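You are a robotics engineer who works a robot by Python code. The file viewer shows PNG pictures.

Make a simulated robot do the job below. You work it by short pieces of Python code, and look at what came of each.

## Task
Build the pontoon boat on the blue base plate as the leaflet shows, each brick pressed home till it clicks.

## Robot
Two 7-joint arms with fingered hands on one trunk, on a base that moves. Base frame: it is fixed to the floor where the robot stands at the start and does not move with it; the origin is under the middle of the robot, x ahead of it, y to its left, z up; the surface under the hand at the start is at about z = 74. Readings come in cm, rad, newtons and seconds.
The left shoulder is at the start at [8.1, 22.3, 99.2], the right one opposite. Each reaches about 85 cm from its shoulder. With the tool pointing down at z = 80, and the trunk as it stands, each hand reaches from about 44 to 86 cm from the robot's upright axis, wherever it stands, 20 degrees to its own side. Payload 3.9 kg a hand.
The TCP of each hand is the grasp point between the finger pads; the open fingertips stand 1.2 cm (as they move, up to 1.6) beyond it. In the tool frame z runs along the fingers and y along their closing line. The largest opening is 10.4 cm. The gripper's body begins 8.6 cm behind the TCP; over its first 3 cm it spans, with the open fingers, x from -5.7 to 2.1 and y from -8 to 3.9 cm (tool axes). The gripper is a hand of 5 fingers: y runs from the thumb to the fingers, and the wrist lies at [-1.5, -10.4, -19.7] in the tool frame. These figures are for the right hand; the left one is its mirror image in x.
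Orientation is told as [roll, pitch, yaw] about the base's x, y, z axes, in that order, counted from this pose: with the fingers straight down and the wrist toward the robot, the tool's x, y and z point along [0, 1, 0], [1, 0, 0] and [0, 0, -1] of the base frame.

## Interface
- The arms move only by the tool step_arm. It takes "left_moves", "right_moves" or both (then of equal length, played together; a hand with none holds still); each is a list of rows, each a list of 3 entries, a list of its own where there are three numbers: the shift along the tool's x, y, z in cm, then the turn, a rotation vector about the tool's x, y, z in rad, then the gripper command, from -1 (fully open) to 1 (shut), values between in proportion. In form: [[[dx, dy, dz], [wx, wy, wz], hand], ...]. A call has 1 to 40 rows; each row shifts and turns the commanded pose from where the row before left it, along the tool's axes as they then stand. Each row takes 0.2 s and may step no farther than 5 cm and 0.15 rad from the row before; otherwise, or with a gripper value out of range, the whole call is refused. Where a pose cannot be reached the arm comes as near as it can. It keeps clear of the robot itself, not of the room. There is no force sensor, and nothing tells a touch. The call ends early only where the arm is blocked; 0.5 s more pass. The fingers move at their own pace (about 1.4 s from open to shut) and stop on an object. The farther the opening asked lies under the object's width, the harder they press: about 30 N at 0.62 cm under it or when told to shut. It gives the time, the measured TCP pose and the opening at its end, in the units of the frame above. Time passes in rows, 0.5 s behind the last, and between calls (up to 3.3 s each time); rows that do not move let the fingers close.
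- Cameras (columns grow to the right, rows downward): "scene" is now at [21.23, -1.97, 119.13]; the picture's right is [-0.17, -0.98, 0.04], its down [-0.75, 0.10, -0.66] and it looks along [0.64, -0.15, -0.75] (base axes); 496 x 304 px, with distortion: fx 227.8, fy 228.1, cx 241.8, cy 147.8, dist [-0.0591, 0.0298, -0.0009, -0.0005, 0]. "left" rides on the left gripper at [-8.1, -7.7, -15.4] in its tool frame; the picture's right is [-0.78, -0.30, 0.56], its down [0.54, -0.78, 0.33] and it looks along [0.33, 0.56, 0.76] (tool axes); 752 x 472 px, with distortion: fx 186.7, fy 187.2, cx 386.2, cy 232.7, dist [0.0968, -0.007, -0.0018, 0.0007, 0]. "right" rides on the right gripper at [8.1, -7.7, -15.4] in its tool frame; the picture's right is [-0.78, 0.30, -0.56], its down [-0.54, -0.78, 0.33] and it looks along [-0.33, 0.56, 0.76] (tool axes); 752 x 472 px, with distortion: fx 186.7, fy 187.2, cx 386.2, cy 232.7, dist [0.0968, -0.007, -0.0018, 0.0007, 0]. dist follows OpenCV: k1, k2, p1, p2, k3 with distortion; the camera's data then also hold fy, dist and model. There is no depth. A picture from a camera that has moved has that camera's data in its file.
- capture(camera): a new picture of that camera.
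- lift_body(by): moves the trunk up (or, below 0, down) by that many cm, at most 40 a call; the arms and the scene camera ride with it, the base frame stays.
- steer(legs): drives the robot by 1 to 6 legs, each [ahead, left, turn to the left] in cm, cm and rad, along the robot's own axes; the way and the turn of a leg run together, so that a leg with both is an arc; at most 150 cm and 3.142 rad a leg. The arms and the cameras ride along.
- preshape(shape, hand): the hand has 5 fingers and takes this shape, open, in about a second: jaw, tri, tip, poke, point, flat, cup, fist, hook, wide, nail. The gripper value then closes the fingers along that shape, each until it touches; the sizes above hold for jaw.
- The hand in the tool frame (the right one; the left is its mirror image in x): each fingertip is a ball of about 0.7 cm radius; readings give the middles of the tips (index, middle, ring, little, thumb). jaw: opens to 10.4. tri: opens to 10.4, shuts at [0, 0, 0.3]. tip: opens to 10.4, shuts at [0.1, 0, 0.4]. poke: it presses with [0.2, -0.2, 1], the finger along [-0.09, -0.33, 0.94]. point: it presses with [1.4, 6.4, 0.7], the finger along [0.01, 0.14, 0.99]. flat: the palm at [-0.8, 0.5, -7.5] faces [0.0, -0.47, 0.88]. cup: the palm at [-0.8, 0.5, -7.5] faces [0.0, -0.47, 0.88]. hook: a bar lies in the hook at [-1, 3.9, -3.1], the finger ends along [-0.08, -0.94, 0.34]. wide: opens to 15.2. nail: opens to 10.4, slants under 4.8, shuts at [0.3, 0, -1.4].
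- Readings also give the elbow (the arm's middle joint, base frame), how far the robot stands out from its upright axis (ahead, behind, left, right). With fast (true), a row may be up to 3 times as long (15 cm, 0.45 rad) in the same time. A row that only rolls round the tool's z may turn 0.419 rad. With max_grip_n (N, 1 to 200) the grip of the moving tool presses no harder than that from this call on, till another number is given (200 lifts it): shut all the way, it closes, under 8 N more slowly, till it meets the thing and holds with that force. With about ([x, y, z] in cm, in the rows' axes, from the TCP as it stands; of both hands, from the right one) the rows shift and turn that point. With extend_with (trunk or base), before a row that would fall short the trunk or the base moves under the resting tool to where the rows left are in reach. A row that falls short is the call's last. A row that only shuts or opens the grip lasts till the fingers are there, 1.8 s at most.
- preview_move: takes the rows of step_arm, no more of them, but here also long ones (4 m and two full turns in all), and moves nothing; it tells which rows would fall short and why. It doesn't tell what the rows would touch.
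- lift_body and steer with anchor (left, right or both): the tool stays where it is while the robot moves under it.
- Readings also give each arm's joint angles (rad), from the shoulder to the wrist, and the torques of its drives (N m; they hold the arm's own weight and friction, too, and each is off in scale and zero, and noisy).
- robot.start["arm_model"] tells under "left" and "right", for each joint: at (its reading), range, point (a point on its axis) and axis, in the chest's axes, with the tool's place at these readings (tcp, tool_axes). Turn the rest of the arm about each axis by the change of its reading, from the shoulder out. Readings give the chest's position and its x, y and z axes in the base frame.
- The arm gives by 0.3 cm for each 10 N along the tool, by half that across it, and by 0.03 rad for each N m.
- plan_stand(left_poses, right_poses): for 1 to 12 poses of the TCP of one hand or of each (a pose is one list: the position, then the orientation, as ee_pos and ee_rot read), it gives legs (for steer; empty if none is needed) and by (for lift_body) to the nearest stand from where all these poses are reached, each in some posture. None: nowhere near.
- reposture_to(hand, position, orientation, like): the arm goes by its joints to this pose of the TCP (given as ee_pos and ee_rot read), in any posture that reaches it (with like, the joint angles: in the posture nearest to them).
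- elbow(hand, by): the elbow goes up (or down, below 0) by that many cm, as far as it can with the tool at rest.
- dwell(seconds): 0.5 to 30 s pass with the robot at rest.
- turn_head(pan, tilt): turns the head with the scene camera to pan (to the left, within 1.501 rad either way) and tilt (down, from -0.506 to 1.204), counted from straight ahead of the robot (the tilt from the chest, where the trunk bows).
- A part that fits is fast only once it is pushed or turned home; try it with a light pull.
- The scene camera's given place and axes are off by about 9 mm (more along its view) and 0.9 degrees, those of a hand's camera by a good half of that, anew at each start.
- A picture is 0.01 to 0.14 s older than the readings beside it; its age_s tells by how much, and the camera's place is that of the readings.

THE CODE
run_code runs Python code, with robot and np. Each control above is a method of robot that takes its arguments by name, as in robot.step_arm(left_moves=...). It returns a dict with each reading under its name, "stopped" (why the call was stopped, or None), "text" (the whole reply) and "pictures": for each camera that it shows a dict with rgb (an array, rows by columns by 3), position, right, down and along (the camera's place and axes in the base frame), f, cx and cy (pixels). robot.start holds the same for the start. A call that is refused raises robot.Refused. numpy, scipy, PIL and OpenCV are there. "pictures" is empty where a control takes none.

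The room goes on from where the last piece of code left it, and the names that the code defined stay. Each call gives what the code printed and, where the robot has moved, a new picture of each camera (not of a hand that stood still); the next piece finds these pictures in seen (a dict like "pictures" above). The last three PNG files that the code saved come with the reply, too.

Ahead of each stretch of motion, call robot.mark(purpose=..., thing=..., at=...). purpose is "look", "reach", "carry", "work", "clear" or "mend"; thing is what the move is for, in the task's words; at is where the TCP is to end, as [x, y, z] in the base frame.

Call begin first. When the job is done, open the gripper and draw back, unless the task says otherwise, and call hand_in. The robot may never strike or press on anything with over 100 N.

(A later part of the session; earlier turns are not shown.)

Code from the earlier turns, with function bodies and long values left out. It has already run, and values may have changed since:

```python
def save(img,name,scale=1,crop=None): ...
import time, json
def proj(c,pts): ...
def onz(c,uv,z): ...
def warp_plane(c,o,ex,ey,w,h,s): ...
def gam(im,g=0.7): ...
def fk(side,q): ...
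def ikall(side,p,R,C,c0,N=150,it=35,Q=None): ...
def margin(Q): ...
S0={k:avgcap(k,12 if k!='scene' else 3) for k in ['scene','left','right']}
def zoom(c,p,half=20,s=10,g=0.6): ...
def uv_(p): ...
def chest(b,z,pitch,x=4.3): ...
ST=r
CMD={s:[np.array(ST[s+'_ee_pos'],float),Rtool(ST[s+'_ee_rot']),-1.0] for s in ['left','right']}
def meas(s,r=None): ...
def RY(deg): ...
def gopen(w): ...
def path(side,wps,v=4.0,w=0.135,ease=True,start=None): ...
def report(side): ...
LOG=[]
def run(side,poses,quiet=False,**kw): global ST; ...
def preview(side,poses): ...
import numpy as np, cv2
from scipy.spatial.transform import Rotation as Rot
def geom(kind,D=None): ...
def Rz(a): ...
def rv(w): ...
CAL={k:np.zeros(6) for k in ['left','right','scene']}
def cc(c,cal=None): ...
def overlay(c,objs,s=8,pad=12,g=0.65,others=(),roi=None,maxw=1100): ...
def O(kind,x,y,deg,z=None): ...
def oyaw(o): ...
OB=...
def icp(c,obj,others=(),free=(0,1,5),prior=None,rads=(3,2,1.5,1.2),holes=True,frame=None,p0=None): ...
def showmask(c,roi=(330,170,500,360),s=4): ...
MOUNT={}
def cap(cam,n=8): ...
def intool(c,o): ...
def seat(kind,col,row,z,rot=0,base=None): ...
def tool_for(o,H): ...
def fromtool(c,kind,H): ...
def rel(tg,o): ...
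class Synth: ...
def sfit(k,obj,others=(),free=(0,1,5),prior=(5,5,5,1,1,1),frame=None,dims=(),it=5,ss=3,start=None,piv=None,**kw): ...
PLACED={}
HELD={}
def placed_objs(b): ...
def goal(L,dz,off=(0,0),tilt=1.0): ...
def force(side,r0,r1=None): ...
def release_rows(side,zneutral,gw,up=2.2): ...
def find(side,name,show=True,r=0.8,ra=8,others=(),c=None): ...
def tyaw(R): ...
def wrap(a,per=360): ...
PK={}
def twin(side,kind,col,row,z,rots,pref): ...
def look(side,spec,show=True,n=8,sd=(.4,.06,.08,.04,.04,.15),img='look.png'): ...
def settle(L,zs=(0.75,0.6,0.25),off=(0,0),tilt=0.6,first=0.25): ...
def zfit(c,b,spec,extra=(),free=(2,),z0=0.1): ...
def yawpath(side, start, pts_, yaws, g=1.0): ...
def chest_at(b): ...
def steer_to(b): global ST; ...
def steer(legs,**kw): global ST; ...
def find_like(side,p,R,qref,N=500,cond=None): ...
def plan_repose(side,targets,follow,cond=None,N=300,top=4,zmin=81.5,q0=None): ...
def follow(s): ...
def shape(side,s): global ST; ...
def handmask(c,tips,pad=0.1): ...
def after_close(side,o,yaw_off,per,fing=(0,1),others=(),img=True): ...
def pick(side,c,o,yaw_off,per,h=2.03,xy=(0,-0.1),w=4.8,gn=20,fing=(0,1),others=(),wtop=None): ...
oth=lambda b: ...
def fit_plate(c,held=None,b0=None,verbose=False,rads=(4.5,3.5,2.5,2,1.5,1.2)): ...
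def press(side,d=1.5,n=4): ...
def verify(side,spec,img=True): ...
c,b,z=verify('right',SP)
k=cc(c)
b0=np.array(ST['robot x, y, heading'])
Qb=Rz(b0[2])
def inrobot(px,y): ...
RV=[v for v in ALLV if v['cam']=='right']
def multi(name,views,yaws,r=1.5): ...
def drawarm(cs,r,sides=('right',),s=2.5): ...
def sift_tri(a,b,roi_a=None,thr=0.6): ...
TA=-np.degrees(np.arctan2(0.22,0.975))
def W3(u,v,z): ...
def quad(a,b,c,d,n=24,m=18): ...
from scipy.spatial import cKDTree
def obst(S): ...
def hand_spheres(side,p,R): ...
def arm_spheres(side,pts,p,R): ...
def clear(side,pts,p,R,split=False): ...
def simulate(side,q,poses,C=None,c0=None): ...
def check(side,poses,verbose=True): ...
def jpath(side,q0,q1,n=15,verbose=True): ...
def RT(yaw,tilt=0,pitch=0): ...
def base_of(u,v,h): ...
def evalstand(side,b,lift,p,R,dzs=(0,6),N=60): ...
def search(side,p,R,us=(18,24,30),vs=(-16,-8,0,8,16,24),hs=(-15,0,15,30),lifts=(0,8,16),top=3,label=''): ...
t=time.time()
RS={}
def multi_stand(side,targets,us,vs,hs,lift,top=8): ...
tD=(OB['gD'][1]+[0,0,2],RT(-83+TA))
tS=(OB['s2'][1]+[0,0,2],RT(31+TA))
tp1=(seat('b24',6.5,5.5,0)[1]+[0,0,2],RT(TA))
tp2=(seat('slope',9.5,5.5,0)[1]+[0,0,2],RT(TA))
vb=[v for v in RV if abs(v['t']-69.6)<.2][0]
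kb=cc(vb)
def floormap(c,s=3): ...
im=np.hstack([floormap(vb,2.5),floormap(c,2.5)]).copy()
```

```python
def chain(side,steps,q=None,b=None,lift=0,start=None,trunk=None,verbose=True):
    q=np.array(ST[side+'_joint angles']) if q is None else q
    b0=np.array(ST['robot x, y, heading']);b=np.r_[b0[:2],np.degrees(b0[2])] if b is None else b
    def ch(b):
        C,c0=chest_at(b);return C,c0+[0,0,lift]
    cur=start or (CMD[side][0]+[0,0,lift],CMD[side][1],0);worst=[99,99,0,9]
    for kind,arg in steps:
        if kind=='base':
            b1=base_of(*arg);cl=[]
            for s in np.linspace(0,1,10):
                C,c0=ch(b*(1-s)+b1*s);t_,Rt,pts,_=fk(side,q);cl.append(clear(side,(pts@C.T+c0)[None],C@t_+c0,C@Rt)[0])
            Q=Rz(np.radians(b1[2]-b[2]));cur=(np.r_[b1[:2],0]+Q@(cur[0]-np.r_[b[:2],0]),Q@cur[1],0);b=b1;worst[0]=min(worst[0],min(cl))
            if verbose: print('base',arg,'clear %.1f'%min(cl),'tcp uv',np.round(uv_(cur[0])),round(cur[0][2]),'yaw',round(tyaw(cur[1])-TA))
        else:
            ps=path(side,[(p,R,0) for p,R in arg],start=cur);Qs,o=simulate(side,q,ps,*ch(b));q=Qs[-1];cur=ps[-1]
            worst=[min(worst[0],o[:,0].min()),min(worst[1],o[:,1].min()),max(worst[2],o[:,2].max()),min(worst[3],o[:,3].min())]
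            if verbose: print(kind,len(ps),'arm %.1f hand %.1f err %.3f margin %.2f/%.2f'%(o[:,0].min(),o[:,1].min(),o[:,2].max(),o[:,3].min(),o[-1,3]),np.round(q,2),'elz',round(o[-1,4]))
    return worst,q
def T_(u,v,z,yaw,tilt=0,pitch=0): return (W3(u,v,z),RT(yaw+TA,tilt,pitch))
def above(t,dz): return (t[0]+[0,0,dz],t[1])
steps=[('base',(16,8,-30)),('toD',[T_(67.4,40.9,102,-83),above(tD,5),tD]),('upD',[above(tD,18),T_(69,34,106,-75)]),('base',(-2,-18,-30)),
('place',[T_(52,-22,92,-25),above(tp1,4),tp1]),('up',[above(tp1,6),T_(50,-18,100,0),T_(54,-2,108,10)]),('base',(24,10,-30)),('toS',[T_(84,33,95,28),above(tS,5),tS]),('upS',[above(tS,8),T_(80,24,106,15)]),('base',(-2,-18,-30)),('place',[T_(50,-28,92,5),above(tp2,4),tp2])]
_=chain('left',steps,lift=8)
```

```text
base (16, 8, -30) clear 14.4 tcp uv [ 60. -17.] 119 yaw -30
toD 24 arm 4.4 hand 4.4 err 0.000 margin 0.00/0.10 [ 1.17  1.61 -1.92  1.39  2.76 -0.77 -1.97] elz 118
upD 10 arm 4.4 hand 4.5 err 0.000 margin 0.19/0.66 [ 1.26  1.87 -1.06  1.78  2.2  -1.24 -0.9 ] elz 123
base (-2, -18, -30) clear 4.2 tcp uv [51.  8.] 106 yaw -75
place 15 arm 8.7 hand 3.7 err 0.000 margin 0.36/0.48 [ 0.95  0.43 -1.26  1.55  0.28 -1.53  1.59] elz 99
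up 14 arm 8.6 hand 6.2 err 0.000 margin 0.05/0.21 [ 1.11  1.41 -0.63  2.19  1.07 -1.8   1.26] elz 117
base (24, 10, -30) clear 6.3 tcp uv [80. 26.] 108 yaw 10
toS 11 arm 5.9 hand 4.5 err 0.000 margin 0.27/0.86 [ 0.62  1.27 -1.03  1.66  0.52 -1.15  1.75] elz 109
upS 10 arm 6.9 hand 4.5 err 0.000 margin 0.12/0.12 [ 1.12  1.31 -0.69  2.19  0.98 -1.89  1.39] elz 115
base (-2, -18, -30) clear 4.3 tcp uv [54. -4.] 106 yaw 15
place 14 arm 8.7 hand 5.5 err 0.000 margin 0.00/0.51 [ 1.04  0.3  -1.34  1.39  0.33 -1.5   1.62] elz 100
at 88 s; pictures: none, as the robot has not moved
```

```python
robot.mark(purpose='clear',thing='grey 2x4 brick',at=[56,-41,92])
rel_=release_rows('right',76.6,7.6)
ps=path('right',[(rel_[-1][0]+[0.2,0,3.5],rel_[-1][1],gopen(7.6)),([56,-41,92],RY(30),gopen(7.6))],start=rel_[-1])
check('right',rel_+ps)
if preview('right',rel_+ps):
    run('right',rel_+ps)
    c=cap('right');b,S=fit_plate(c);print(b[1],oyaw(b),{n:zfit(c,b,v) for n,v in PLACED.items()});OB['base']=O('base',b[1][0],b[1][1],oyaw(b))
    robot.mark(purpose='reach',thing='grey 2x4 brick',at=tD[0].tolist())
    ST=robot.lift_body(by=8);print(ST['stopped'],ST['chest position'],ST['chest axes'],ST['trunk travel left (down, up)'],ST['stands out'])
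    for s in CMD: CMD[s][0]=CMD[s][0]+[0,0,8];report(s)
    _=chain('left',steps[:3])
```

```text
clear arm 32.7 hand 21.0 | end arm 32.9 hand 25.5 | ikerr 0.000 margin 0.49 q end [ 1.75  1.39 -1.62  1.86  1.74 -0.96 -0.24] elbow z 111
12 rows: every row is in reach
right t 91.4 pos [ 56.   -40.98  92.2 ] rpy [ 0.4   0.06 30.08] err [0.   0.02 0.2 ] [0.006 0.004 0.001] w 7.51 q [1.775, 1.393, -1.663, 1.869, 1.737, -0.944, -0.232] el [18.64, -55.37, 111.46]
[ 39.45606616 -41.78754834  73.9376117 ] -102.40199136313862 {'gA': (array([-0.001]), np.float64(3.8)), 'gC': (array([-0.001]), np.float64(4.4)), 's1': None, 'gB': (array([0.054]), np.float64(3.4))}
None [12.5, -0.21, 119.82] [[0.9902, -0.1369, -0.028], [0.137, 0.9906, 0.0019], [0.0275, -0.0057, 0.9996]] [-30.6, 8.5] [58.1, 36.2, 32.6, 60.5]
left t 93.1 pos [ 64.57  -6.54 118.89] rpy [ 0.11 -0.06 -7.73] err [ 0.01 -0.11 -0.18] [ 0.001 -0.     0.   ] w 10.36 q [1.576, 0.154, -0.911, 1.592, 0.841, -2.004, 1.044] el [52.03, 20.59, 119.99]
right t 93.1 pos [ 56.17 -41.1   99.9 ] rpy [-0.11  0.17 30.14] err [ 0.17 -0.1  -0.1 ] [-0.003  0.002  0.002] w 7.51 q [1.042, 1.281, -0.895, 1.794, 1.592, -1.107, -0.236] el [18.7, -54.4, 114.64]
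base (16, 8, -30) clear 13.9 tcp uv [ 60. -17.] 119 yaw -30
toD 24 arm 4.1 hand 4.4 err 0.000 margin 0.00/0.09 [ 0.94  1.55 -1.76  1.32  2.77 -0.79 -1.97] elz 117
upD 10 arm 4.3 hand 4.5 err 0.000 margin 0.16/0.66 [ 1.11  1.82 -1.01  1.74  2.2  -1.21 -0.91] elz 123
at 93 s; pictures: scene, right, left
```

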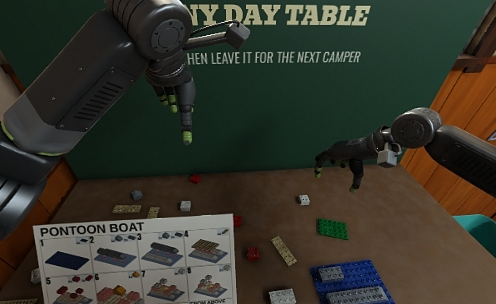

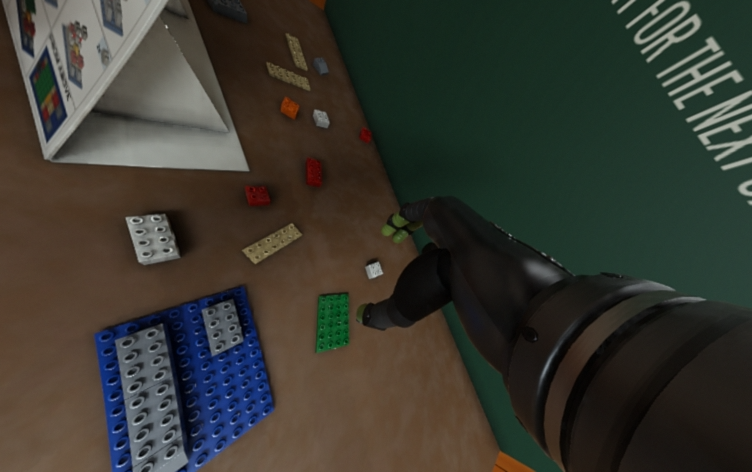

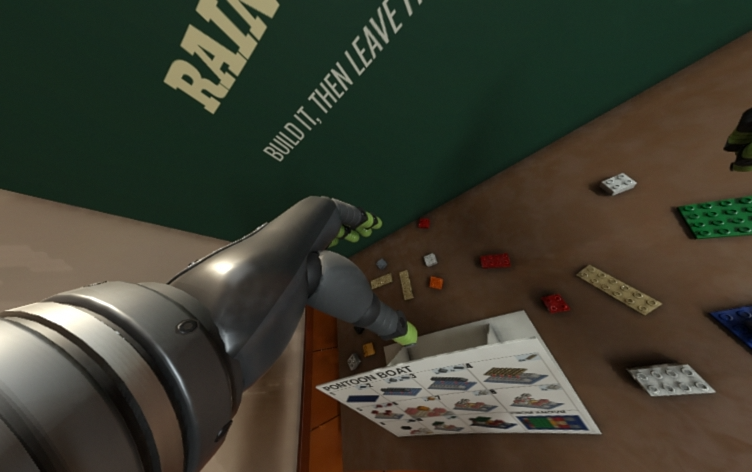

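```python
def evalstand(side,b,lift,p,R,dzs=(0,6),N=60):
    C,c0=chest_at(b);Q,pts=ikall(side,p,R,C,c0+[0,0,lift],N=N,it=22)
    if not len(Q): return None
    ok=(Q[:,1]<1.9)
    if not ok.any(): return None
    Q,pts=Q[ok],pts[ok];a,h=clear(side,pts,p,R,True);m=margin(Q);s=np.minimum(a/15,m);i=s.argmax()
    return s[i],a[i],m[i],Q[i]
for bs in [(16,8,-30),(16,8,-15),(18,4,-15),(20,4,0),(24,2,-15),(14,12,-15),(22,8,-15),(22,8,-30)]:
    w,q=chain('left',[('base',bs),('toD',[T_(68,36,108,-70),above(tD,20),above(tD,5),tD])],verbose=False)
    Cb,cb_=chest_at(base_of(*bs));pts=fk('left',q)[2]@Cb.T+cb_
    print(bs,np.round(w,2),np.round(q,2),'elbow',np.round(uv_(pts[3])),round(pts[3,2]))
```

```text
(16, 8, -30) [4.38 4.39 0.   0.  ] [ 0.89  1.55 -1.72  1.32  2.77 -0.79 -1.97] elbow [47. 53.] 117
(16, 8, -15) [5.03 4.39 0.   0.  ] [ 0.34  0.95 -0.29  1.15  1.65 -1.33 -1.51] elbow [38. 52.] 101
(18, 4, -15) [5.39 4.39 0.   0.  ] [ 0.24  0.98 -0.16  1.13  1.67 -1.38 -1.59] elbow [38. 49.] 102
(20, 4, 0) [4.59 4.39 0.   0.02] [ 0.67  0.76 -0.54  0.97  1.55 -1.44 -1.61] elbow [38. 48.] 101
(24, 2, -15) [3.09 4.39 0.   0.  ] [-0.04  0.79  0.35  1.34  1.41 -1.6  -1.59] elbow [38. 46.] 97
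(14, 12, -15) [3.13 4.39 0.   0.01] [ 0.45  0.9  -0.4   1.14  1.62 -1.29 -1.44] elbow [38. 54.] 101
(22, 8, -15) [2.9  4.39 0.   0.  ] [ 0.    0.89  0.07  1.42  1.54 -1.38 -1.43] elbow [38. 53.] 99
(22, 8, -30) [3.12 4.39 0.   0.  ] [ 1.32  1.69 -2.18  1.54  2.71 -0.68 -1.98] elbow [49. 56.] 119
at 93 s; pictures: none, as the robot has not moved
```

```python
steer([steer_to(base_of(18,4,-15))])
shape('left','tri')
ps=path('left',[T_(68,36,108,-70)+(gopen(6),),above(tD,20)+(gopen(5),),above(tD,5)+(gopen(5),)]);o_=check('left',ps)
n1=next(i for i,p_ in enumerate(ps) if p_[0][2]<104);print(n1,len(ps))
if preview('left',ps):
    run('left',ps[:n1+1]);check('left',ps[n1+1:])
    cs=cap('scene',2);save(drawarm(cs,ST,('left',),2),'a.png')
```

```text
steer stopped: None base [18.22 -0.42] -27.5 uv [17.9  3.6]
left t 94.7 pos [ 63.24 -23.26 119.  ] rpy [  0.06  -0.23 -27.39] err [ 0.17  0.04 -0.07] [-0.001 -0.003 -0.001] w 10.36 q [1.578, 0.154, -0.911, 1.593, 0.841, -2.005, 1.044] el [60.8, 6.47, 119.55]
right t 94.7 pos [ 43.48 -52.79 100.04] rpy [-0.11  0.06 10.43] err [0.07 0.2  0.04] [-0.002  0.001  0.   ] w 7.51 q [1.044, 1.285, -0.897, 1.798, 1.593, -1.107, -0.234] el [4.18, -53.12, 114.74]
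[[-0.81, 5.78, 0.29], [0.89, 5.91, 0.4], [2.45, -0.8, -5.15], [3.72, -0.85, -5.64], [-0.06, -5.85, 0.15]] 10.25
clear arm 6.1 hand 4.5 | end arm 6.1 hand 4.9 | ikerr 0.000 margin 0.00 q end [ 0.22  1.06 -0.12  1.25  1.71 -1.42 -1.49] elbow z 104
14 21
21 rows: every row is in reach
left t 99.8 pos [ 74.97  24.44 100.2 ] rpy [  0.17  -0.23 -91.39] err [ 0.25  0.16 -0.38] [-0.004 -0.003 -0.001] w 5.3 q [0.97, 1.513, -0.897, 1.477, 2.136, -1.36, -1.215] el [48.48, 45.8, 118.33]
clear arm 5.8 hand 4.5 | end arm 7.5 hand 4.9 | ikerr 0.000 margin 0.65 q end [ 0.71  1.34 -1.07  1.27  2.22 -1.09 -1.61] elbow z 113
at 100 s; pictures: scene, right, left, a.png
```

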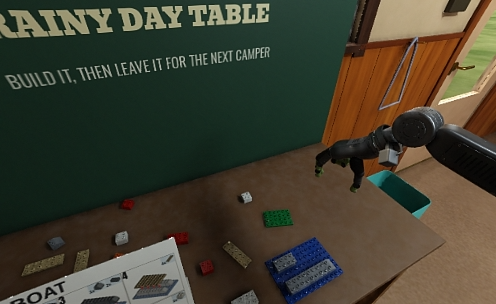

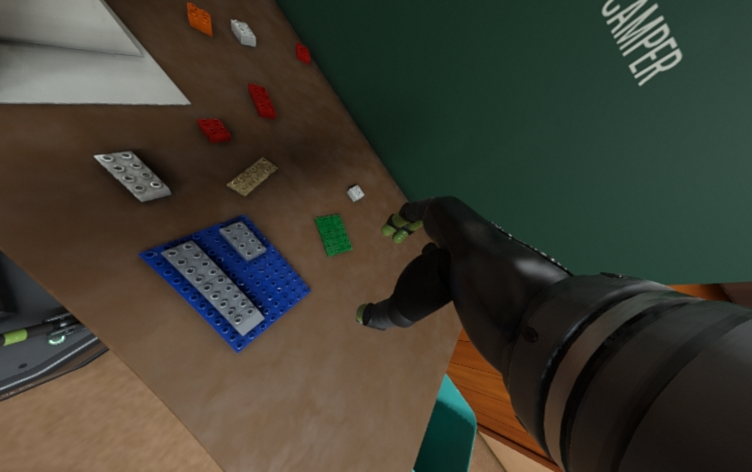

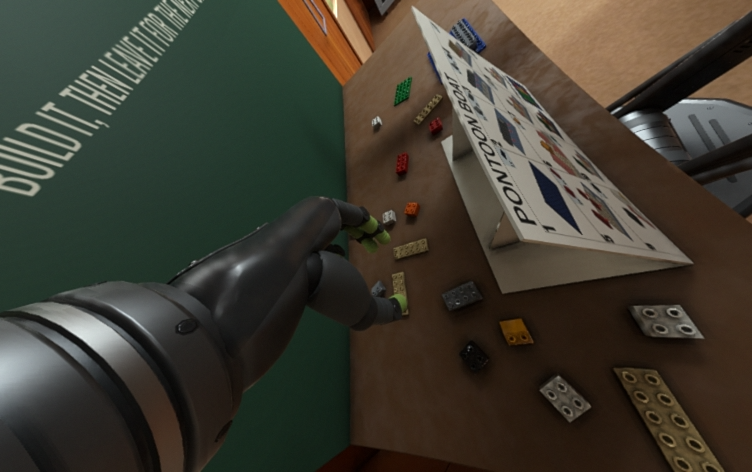

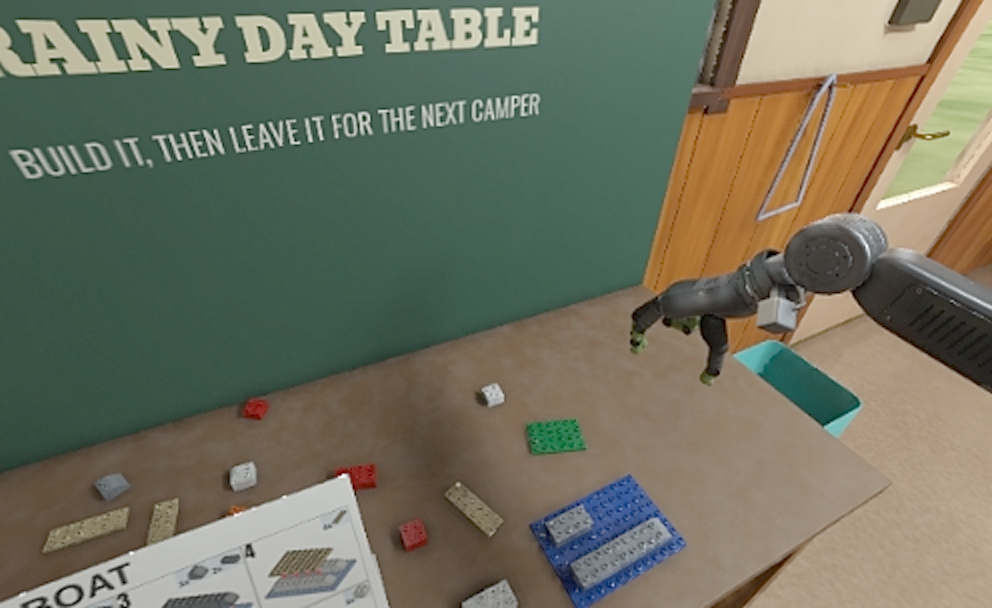

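```python
VL=cap('left');k=cc(VL)
for n in ['gD','bk','ye','w3','w4','t4','t2','w2']:
    try: find('left',n,show=False,c=VL,r=1.2,ra=12)
    except Exception as e: print(n,e)
im=overlay(k,[OB[n] for n in ['gD','bk','ye','w3','w4','t4','t2','w2']],roi=(370,180,752,472),s=3,g=.55,maxw=1200)
for P3 in [W3(56.3,41.2,100.3),W3(41.4,41.1,74.6),W3(60.7,41.7,74.3),W3(59.3,34.8,74.3)]:
    cv2.circle(im,tuple(((proj(k,P3)-[370,180])*3).astype(int)),4,(255,0,0),1)
save(im,'a.png');save(showmask(VL,(335,200,445,335),5),'b.png')
print(np.round(uv_(onz(k,[(352,444)],74)[0]),1),np.round(uv_(onz(k,[(560,468)],74)[0]),1))
```

```text
gD [74.66 25.3  73.96] 177.3 med 1.3 rms 0.46
bk [78.01 34.06 73.96] 20.5 med 0.7 rms 0.4
ye [70.17 32.92 73.96] -100.9 med 1.9 rms 0.35
w3 [69.92 40.43 73.96] 15.8 med 2.8 rms 0.45
w4 [56.25 36.15 73.96] -19.6 med 3.2 rms 0.26
t4 [63.13 44.09 73.95] 73.5 med 2.9 rms 0.41
t2 [80.19 10.24 73.96] -17.6 med 2.0 rms 0.42
w2 [81.52 -1.91 73.96] -17.4 med 2.0 rms 0.39
[97.8 62.3] [63.2 61.5]
at 100 s; pictures: a.png, b.png
```

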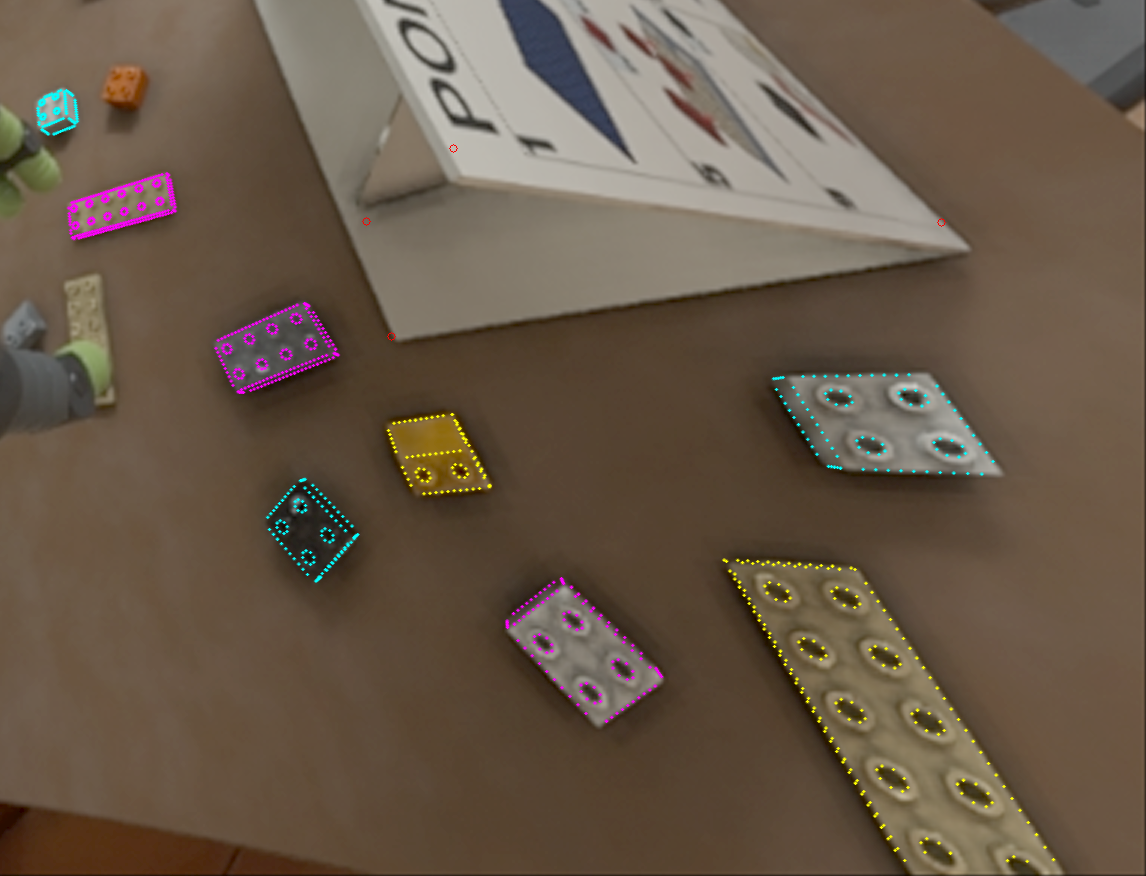

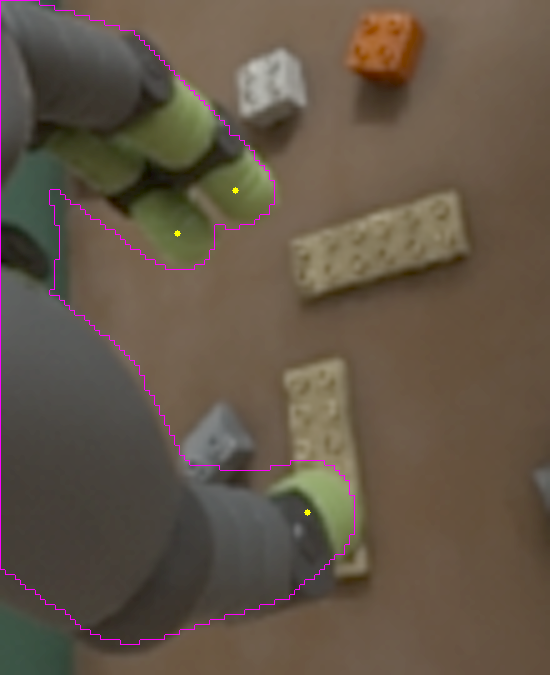

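```python
LEAF=np.vstack([quad(W3(56.3,42.3,100.6),W3(55.7,-0.5,100.6),W3(40.6,-0.4,74.4),W3(40.8,42.3,74.4),44,32)]+[quad(W3(41,v,74.3),W3(59.4,v,74.3),W3(54,v,97),W3(54,v,97),16,20) for v in (8.3,34.5)]);KT=cKDTree(LEAF)
tD=(OB['gD'][1]+[0,0,2],RY(oyaw(OB['gD'])-270))
ps=path('left',[above(tD,18)+(gopen(5),),above(tD,4.5)+(gopen(5),)]);o_=check('left',ps)
if preview('left',ps) and o_[:,:2].min()>3:
    run('left',ps);c,o=find('left','gD')
```

```text
clear arm 5.6 hand 3.4 | end arm 7.3 hand 4.0 | ikerr 0.000 margin 0.62 q end [ 0.7   1.36 -1.09  1.29  2.24 -1.03 -1.59] elbow z 113
7 rows: every row is in reach
left t 101.6 pos [74.9  25.32 80.27] rpy [  0.11  -0.11 -92.99] err [ 0.24  0.02 -0.19] [-0.002 -0.002 -0.004] w 5.0 q [0.714, 1.328, -1.114, 1.234, 2.251, -1.04, -1.628] el [50.42, 43.27, 112.61]
gD [74.6  25.06 73.96] 177.8 med 1.4 rms 0.38
at 102 s; pictures: scene, left, find.png
```

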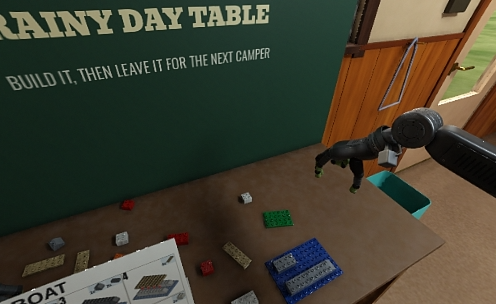

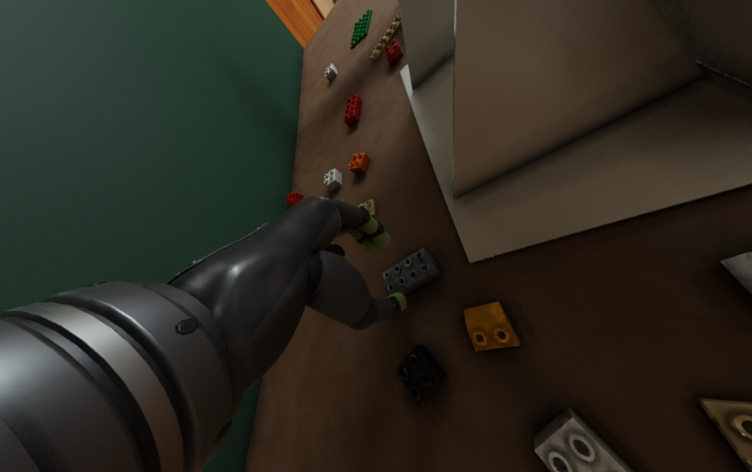

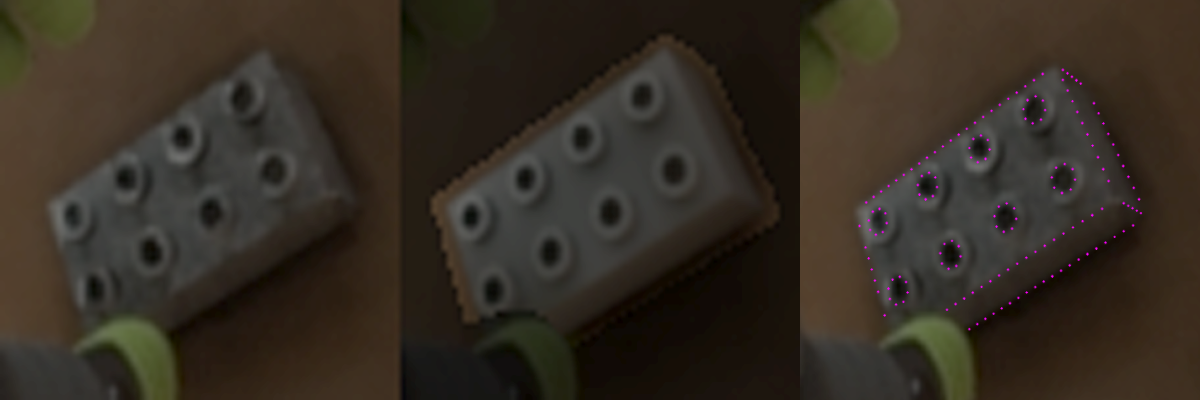

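```python
k=cc(c)
for n in ['gD','ye','w3','bk']:
    o_,m=icp(k,OB[n],free=(0,1,2,5),rads=(5,4,3,2,1.5));o_,S=sfit(k,o_,free=(0,1,2,5),it=8);print(n,np.round(o_[1],2),round(oyaw(o_),1),S.med)
print(c['tp'],c['ee'][0],c['cmd'][0])
```

```text
gD [74.67 24.99 73.77] 177.7 1.365445029611207
ye [70.12 32.66 73.94] -101.1 2.206167863593517
w3 [69.66 40.23 75.25] 17.4 4.224693737843734
bk [78.1  33.79 73.64] 20.4 0.6615779693467501
[74.92300677 25.25870011 80.28366852] [74.9  25.32 80.27] [74.66489716 25.29903746 80.46157873]
at 102 s; pictures: none, as the robot has not moved
```

```python
pick('left',c,o,90,180,h=1.97,xy=(0,0.0))
for bs in [(-2,-18,-30),(-4,-22,-20),(0,-26,-20),(-4,-30,-15)]:
    w,q=chain('left',[('up',[above(tD,16),T_(69,33,107.5,-72)]),('base',bs),('place',[T_(50,-22,93,-25),above(tp1,4),tp1])],verbose=False);print(bs,np.round(w,2),np.round(q,2))
```

```text
left t 104.5 pos [74.68 24.95 75.86] rpy [  0.29   0.   -92.3 ] err [ 0.34 -0.15 -0.21] [-0.    -0.005 -0.006] w 2.42 q [0.649, 1.253, -1.112, 1.15, 2.269, -0.99, -1.696] el [51.15, 41.89, 110.52]
in hand [-0.03 -0.36  1.89] yaw rel 1.7 tilt [ 0.5 -0.2] z 73.93 tips [[-0.83, 1.9, 0.36], [0.99, 1.76, 0.45], [-0.06, -2.17, 0.3]] med 1.3
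(-2, -18, -30) [5.72 3.43 0.   0.38] [ 0.9   0.39 -1.28  1.44  0.29 -1.47  1.57]
(-4, -22, -20) [5.72 3.43 0.   0.53] [ 0.94  0.29 -1.3   1.33  0.31 -1.35  1.44]
(0, -26, -20) [5.71 3.43 0.   0.37] [ 0.86  0.42 -1.3   1.58  0.26 -1.45  1.5 ]
(-4, -30, -15) [5.71 3.43 0.   0.56] [ 0.89  0.41 -1.28  1.46  0.31 -1.31  1.36]
at 104 s; pictures: scene, left, held.png
```

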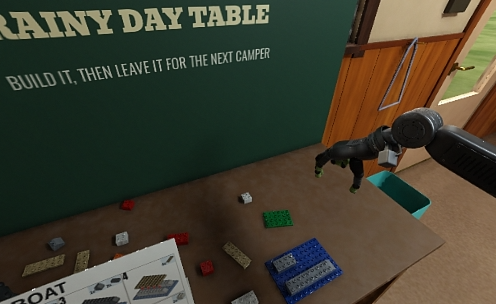

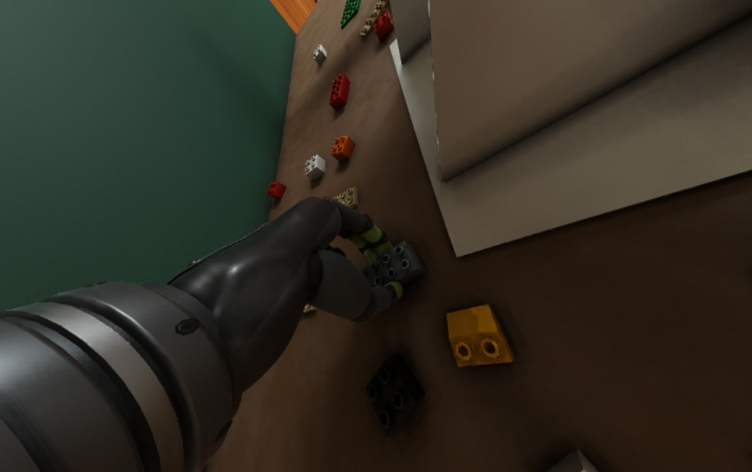

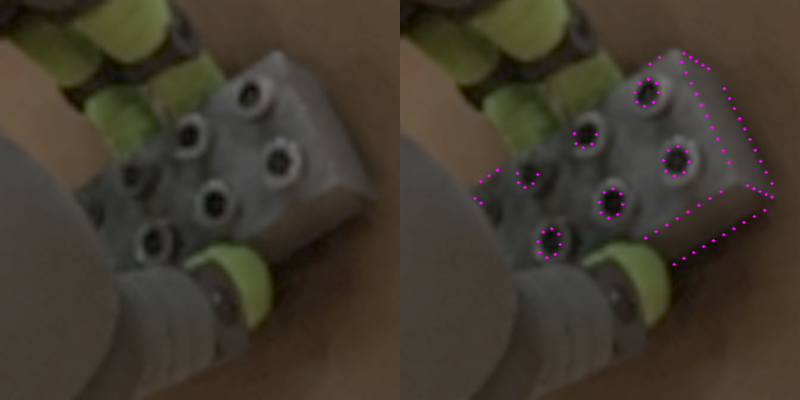

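```python
SP=twin('left','b24',6.5,5.5,0,(0,180),-12)
robot.mark(purpose='carry',thing='grey 2x4 brick',at=tool_for(seat(*SP),HELD['left'])[0].tolist())
p0,Ra,_=CMD['left']
ps=path('left',[(p0+[0,0,16],Ra,1),T_(69,33,107.5,-72)+(1,)]);o_=check('left',ps)
if preview('left',ps):
    run('left',ps)
    steer([steer_to(base_of(-3,-21,-22))])
    p,R=tool_for(seat(*SP),HELD['left']);R=RY(tyaw(R));p=p+OB['base'][2]@[0.7,0,3.2]
    ps=path('left',[T_(51,-20,97,-30)+(1,),(p+[0,0,3],R,1),(p,R,1)]);o_=check('left',ps);preview('left',ps)
```

```text
clear arm 5.6 hand 3.2 | end arm 7.4 hand 12.7 | ikerr 0.000 margin 0.57 q end [ 1.16  1.39 -0.82  1.61  1.96 -1.44 -0.77] elbow z 118
10 rows: every row is in reach
left t 107.5 pos [ 75.01  17.07 107.27] rpy [  0.17  -0.23 -84.86] err [ 0.4   0.06 -0.23] [-0.004 -0.003 -0.002] w 2.4 q [1.192, 1.401, -0.869, 1.606, 1.976, -1.415, -0.792] el [51.25, 43.83, 117.72]
steer stopped: None base [ -7.81 -19.91] -35.0 uv [ -3.2 -21.1]
left t 110.2 pos [ 50.68  -9.95 107.36] rpy [  0.34  -0.17 -92.13] err [ 0.32 -0.01 -0.14] [-0.003 -0.006  0.001] w 2.4 q [1.192, 1.401, -0.869, 1.606, 1.977, -1.415, -0.792] el [30.38, 19.29, 117.77]
right t 110.2 pos [ 10.8  -75.21 100.33] rpy [-0.23 -0.11  3.09] err [0.45 0.09 0.33] [-0.004 -0.002  0.002] w 7.51 q [1.047, 1.283, -0.895, 1.792, 1.597, -1.112, -0.237] el [-28.55, -70.11, 114.95]
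clear arm 13.1 hand 6.6 | end arm 13.6 hand 28.5 | ikerr 0.000 margin 0.52 q end [ 1.    0.33 -1.33  1.43  0.37 -1.43  1.47] elbow z 102
14 rows: every row is in reach
at 110 s; pictures: scene, right, left
```

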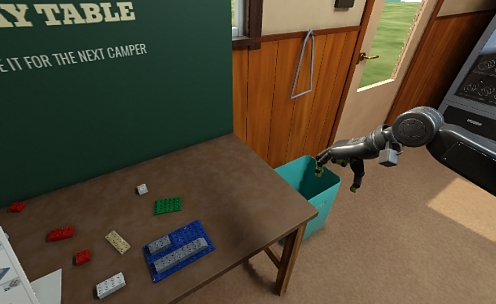

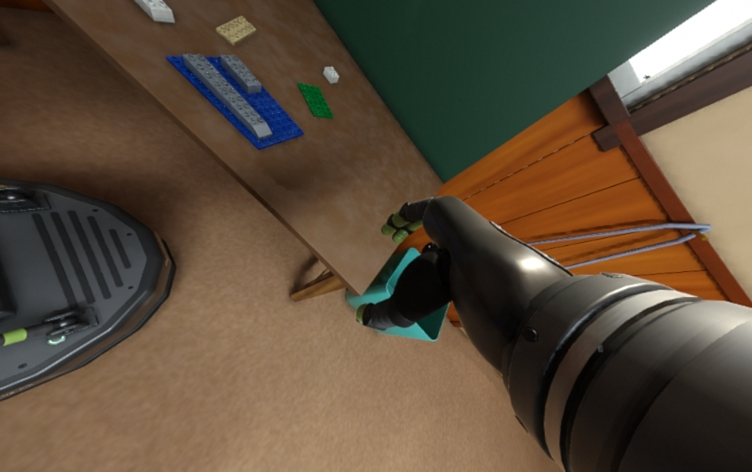

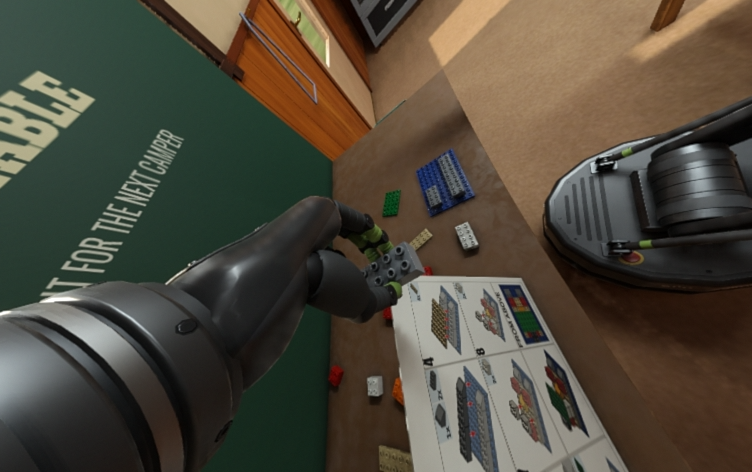

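```python
def sync(side,c=None):
    p,R=meas(side);c=c or cap(side,1);CMD[side][0]=(p+c['tp'])/2;CMD[side][1]=Rot.from_matrix([R,c['tR']]).mean().as_matrix()
sync('left');sync('right')
ps=path('left',[T_(51,-20,99,-30)+(1,),(p+[0,0,3],R,1),(p-[0,0,0.4],R,1)])
run('left',ps);FREE=LOG[-1][3]
L=look('left',SP)
```

```text
left t 114.4 pos [ 42.49 -44.77  79.52] rpy [  0.11  -0.06 -13.81] err [0.07 0.01 0.23] [ 0.002 -0.001  0.005] w 2.39 q [0.995, 0.339, -1.328, 1.424, 0.367, -1.417, 1.471] el [33.2, -10.35, 101.72]
offset [0.753 0.195 3.227] deg [-0.81  0.79 -0.32] | if centred z=2.65 [0.45 0.48] | in hand [ 0.02 -0.37  1.9 ] med 3.1 | plate [ 39.23 -41.67  73.84] -102.48 4.3 | camTCP [ 42.39 -44.82  79.6 ] | tips [[-0.85, 1.79, 0.39], [0.88, 1.81, 0.53], [0.02, -2.28, 0.29]]
at 114 s; pictures: scene, left, look.png
```

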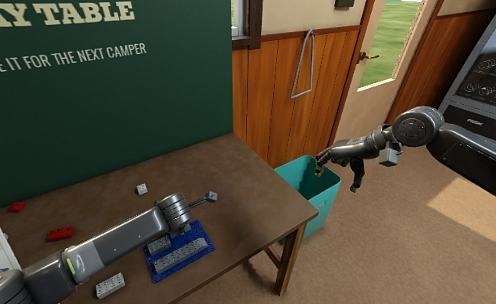

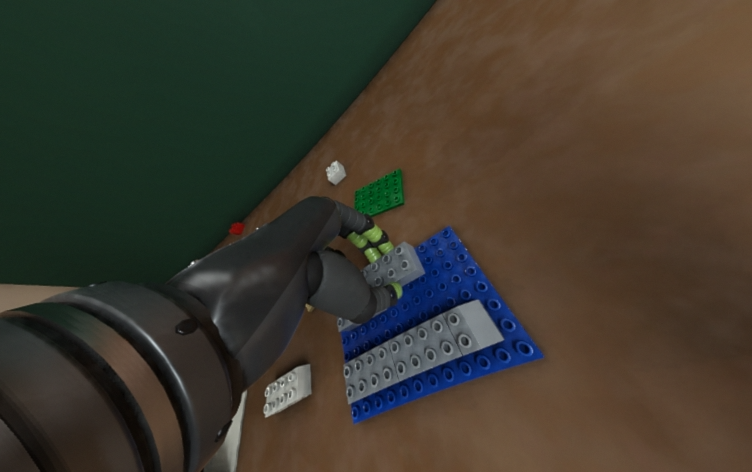

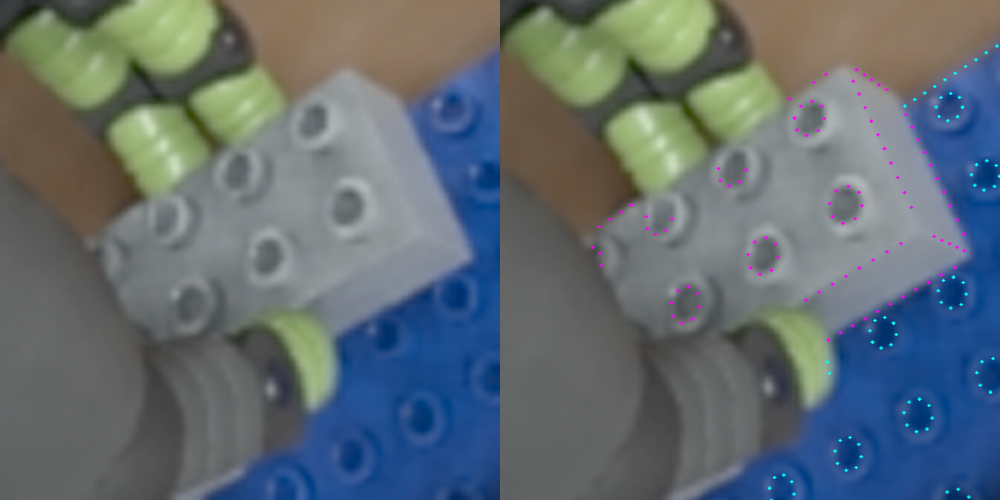

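```python
CAL['left'][:3]+=-0.12*MOUNT['left'][1][2]
c2=PK['left']['c'];o2,S=sfit(cc(c2),O('b24',74.6,25.06,179.3),free=range(6),prior=[1,1,.025,.01,.01,.2],it=10,start=fromtool(c2,'b24',PK['left']['H']))
PK['left']['H']=intool(c2,o2);print(PK['left']['H'][0])
L=look('left',SP,show=False)
robot.mark(purpose='work',thing='grey 2x4 brick',at=goal(L,0)[0].tolist())
ps=[goal(L,z,off=(x,0),tilt=0.6)+(1.0,) for z,x in [(2.2,0.45),(1.2,0.35),(0.75,0.15),(0.6,0.03),(0.3,0.02)]]
run('left',ps)
L=look('left',SP);print(force('left',FREE)[0],zfit(L['c'],L['b'],SP,z0=0.3))
```

```text
[ 0.01861999 -0.3083714   1.86700498]
offset [0.709 0.255 3.119] deg [-0.8   0.97 -0.53] | if centred z=2.64 [0.46 0.49] | in hand [ 0.07 -0.31  1.89] med 2.9 | plate [ 39.23 -41.67  73.96] -102.48 4.2 | camTCP [ 42.39 -44.82  79.6 ] | tips [[-0.85, 1.79, 0.39], [0.88, 1.81, 0.53], [0.02, -2.28, 0.29]]
left t 115.7 pos [ 42.44 -44.13  76.92] rpy [ -0.46  -0.29 -13.41] err [ 0.13 -0.1   0.44] [0.003 0.003 0.003] w 2.35 q [0.946, 0.344, -1.335, 1.4, 0.321, -1.365, 1.501] el [32.6, -9.74, 100.58]
offset [ 0.021 -0.06   0.457] deg [-0.97  0.18  0.1 ] | if centred z=0.38 [-0.02 -0.02] | in hand [ 0.07 -0.33  1.88] med 2.8 | plate [ 39.28 -41.61  73.87] -102.59 4.2 | camTCP [ 42.29 -44.01  76.85] | tips [[-0.85, 1.79, 0.39], [0.88, 1.81, 0.53], [0.02, -2.28, 0.29]]
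[-0.4 -1.2 -5.2] (array([0.389]), np.float64(2.8))
at 116 s; pictures: scene, left, look.png
```

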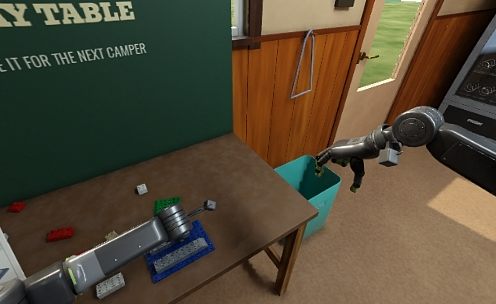

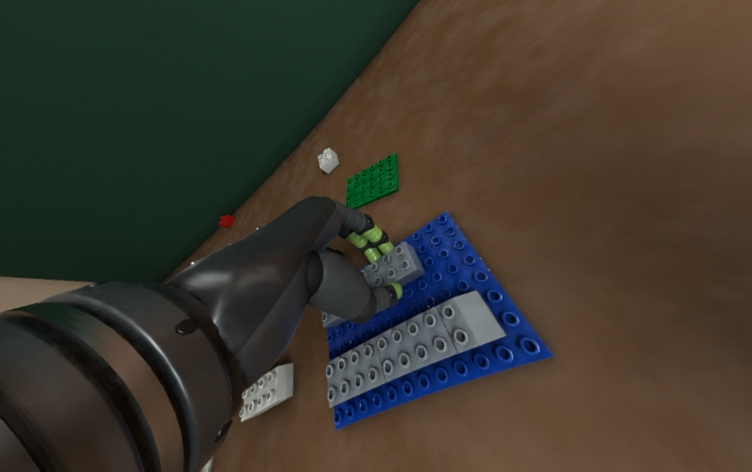

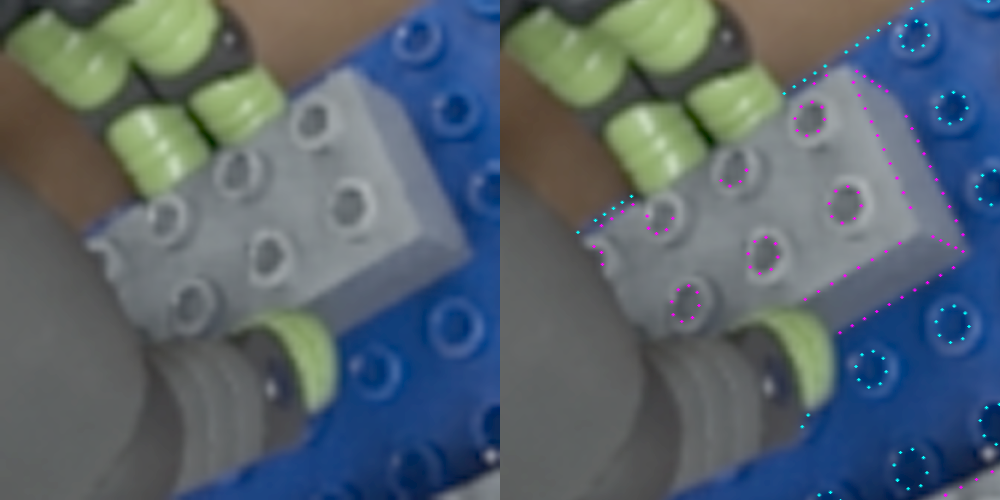

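```python
press('left',1.4)
c,b,z=verify('left',SP)
```

```text
left t 116.9 pos [ 42.54 -44.01  76.58] rpy [ -0.86  -0.52 -13.35] err [0.23 0.02 1.5 ] [-0.005  0.001  0.004] w 2.23 q [0.939, 0.335, -1.333, 1.377, 0.311, -1.347, 1.501] el [32.36, -9.96, 100.39]
F [  2.4  -5.7 -23.2] z (array([0.017]), np.float64(3.1)) z,tilt (array([0.113, 0.016, 0.058]), np.float64(2.8)) in hand [ 0.17 -0.34  2.01] tips [[-0.93, 1.73, 0.29], [0.76, 1.65, 0.17], [0.04, -2.28, 0.36]] plate [ 39.35 -41.6   73.96] -102.54
at 117 s; pictures: scene, left, look.png
```

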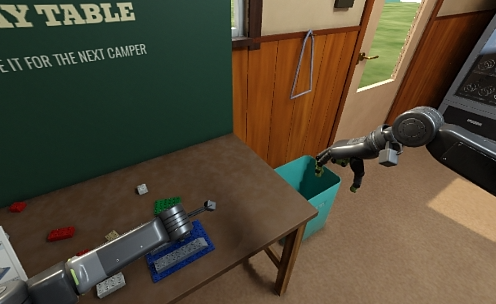

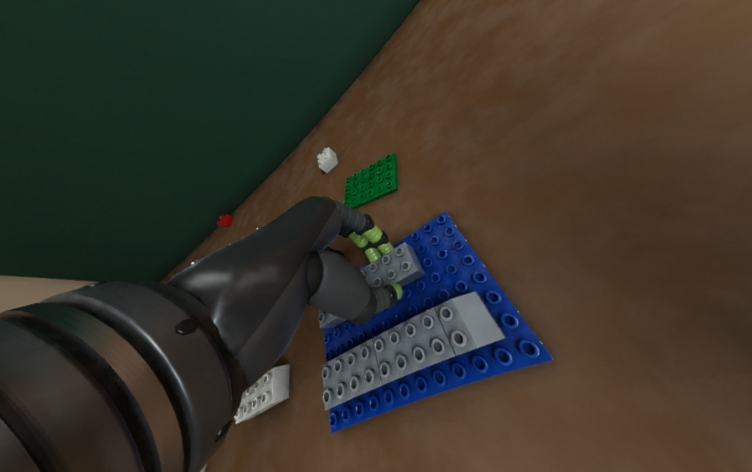

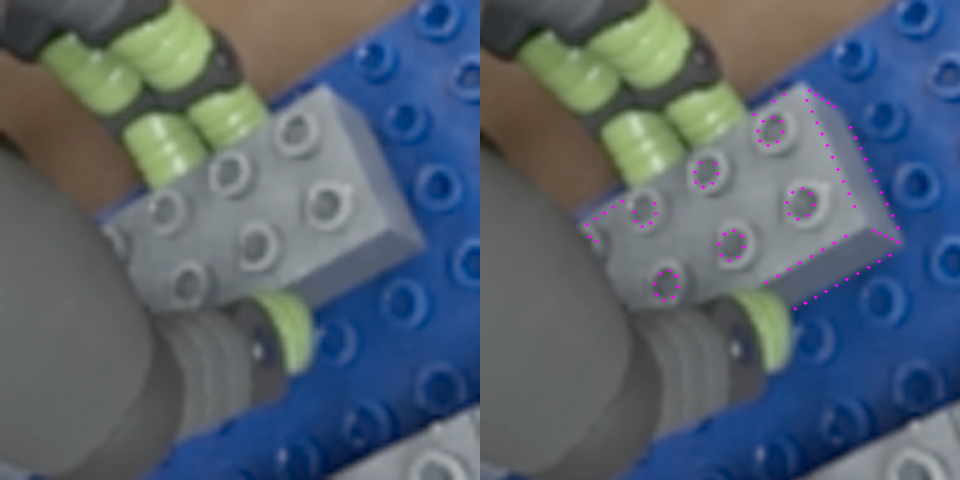

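```python
k=cc(c);tg=seat(*SP,base=b);oth=placed_objs(b)
o6,S=sfit(k,tg,oth,free=range(6),prior=[.1,.05,.5,.1,.1,.03],frame=b[2],it=12,start=(tg[0],tg[1]+[0,0,.1],tg[2]));print(rel(tg,o6),S.med,S.cost)
o1,S1_=sfit(k,tg,oth,free=(2,),frame=b[2],it=5);print(rel(tg,o1),S1_.med,S1_.cost)
cr=cap('right',10);cs=cap('scene',2)
save(np.hstack([S.show(o6,6),S1_.show(o1,6)]),'a.png')
save(np.hstack([zoom(cc(cr),tg[1],36,8,.6),zoom(cc(cs),tg[1],36,8,.6)]),'b.png')
```

```text
(array([-0.015,  0.047,  0.187]), array([ 2.04,  2.86, -0.29])) 2.715021617938022 0.5562135278278746
(array([-0.   ,  0.   ,  0.004]), array([0., 0., 0.])) 3.114221901123529 0.6826827824128051
at 117 s; pictures: b.png
```

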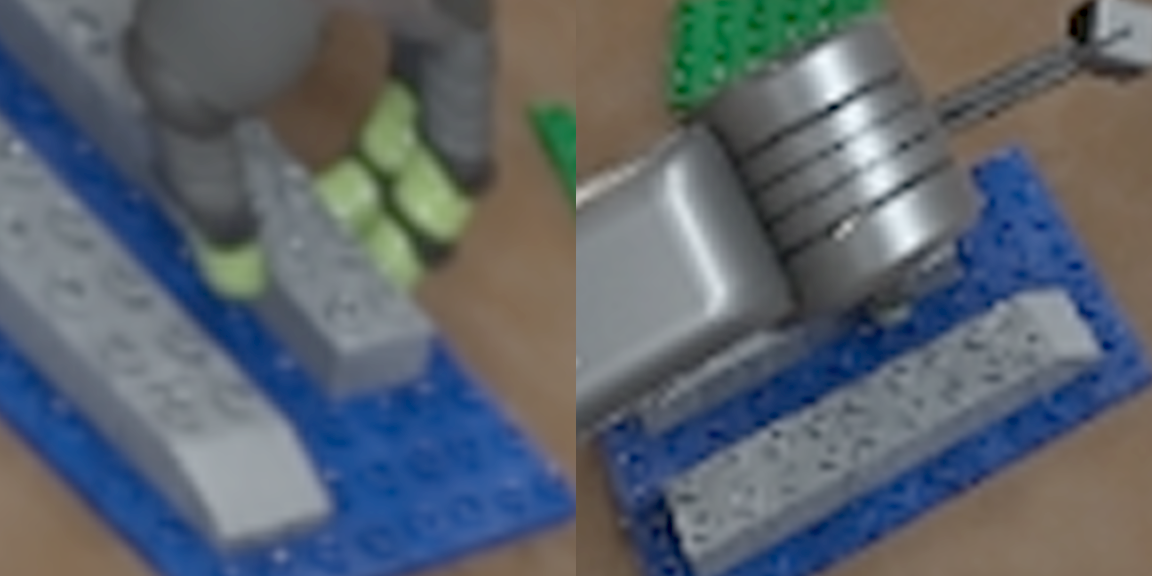

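```python
def lean(side,rx,ry,dz,dxy=(0,0),n=3,piv=(0,0)):
    """turn the commanded pose about the plate's axes (deg) round a point under the TCP"""
    p,R,g=CMD[side];B=OB['base'][2];ps=[]
    for i in range(1,n+1):
        s=i/n;Q=rv(B@np.radians([rx*s,ry*s,0]));pv=p+B@np.array([piv[0],piv[1],-0.5])
        ps.append((pv+Q@(p-pv)+B@np.array([dxy[0],dxy[1],-dz])*s,Q@R,g))
    return run(side,ps)
def full(c,b,spec):
    k=cc(c);tg=seat(*spec,base=b);oth=[seat(*v,base=b) for v in PLACED.values() if v!=spec]
    o6,S=sfit(k,tg,oth,free=range(6),prior=[.02,.02,.5,.1,.1,.01],frame=b[2],it=12,start=(tg[0],tg[1]+[0,0,.1],tg[2]));g=geom(spec[0])
    cor=np.array([[x,y,0] for x in(-g['a'],g['a']) for y in(-g['b'],g['b'])]);cw=(cor@o6[2].T+o6[1]-tg[1])@b[2]
    o_=np.lexsort((np.round(cw[:,1]),np.round(cw[:,0])));print('  free fit',*rel(tg,o6),'corner z (LN,LF,RN,RF)',np.round(cw[o_,2],2),'cost %.3f'%S.cost)
    return cw[o_,2]
robot.mark(purpose='work',thing='grey 2x4 brick',at=[42.5,-44,76.4])
lean('left',-1.0,-4,0.3,dxy=(-0.1,-0.03))
c,b,z=verify('left',SP);_=full(c,b,SP)
```

```text
left t 118.0 pos [ 42.47 -44.06  76.32] rpy [ -4.87  -0.06 -13.46] err [ 0.15 -0.17  1.55] [-0.007 -0.007  0.002] w 2.21 q [0.915, 0.374, -1.309, 1.41, 0.312, -1.286, 1.524] el [32.61, -8.71, 100.02]
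F [  1.5  -4.7 -24.1] z (array([0.098]), np.float64(3.2)) z,tilt (array([ 0.15 , -0.008,  0.067]), np.float64(3.0)) in hand [ 0.19 -0.38  1.9 ] tips [[-1.0, 1.71, 0.4], [0.76, 1.65, 0.17], [-0.08, -2.27, 0.33]] plate [ 39.34 -41.69  73.82] -102.5
  free fit [-0.054  0.043  0.123] [0.7  3.37 0.12] corner z (LN,LF,RN,RF) [ 0.29  0.33 -0.08 -0.04] cost 0.530
at 118 s; pictures: scene, left, look.png
```

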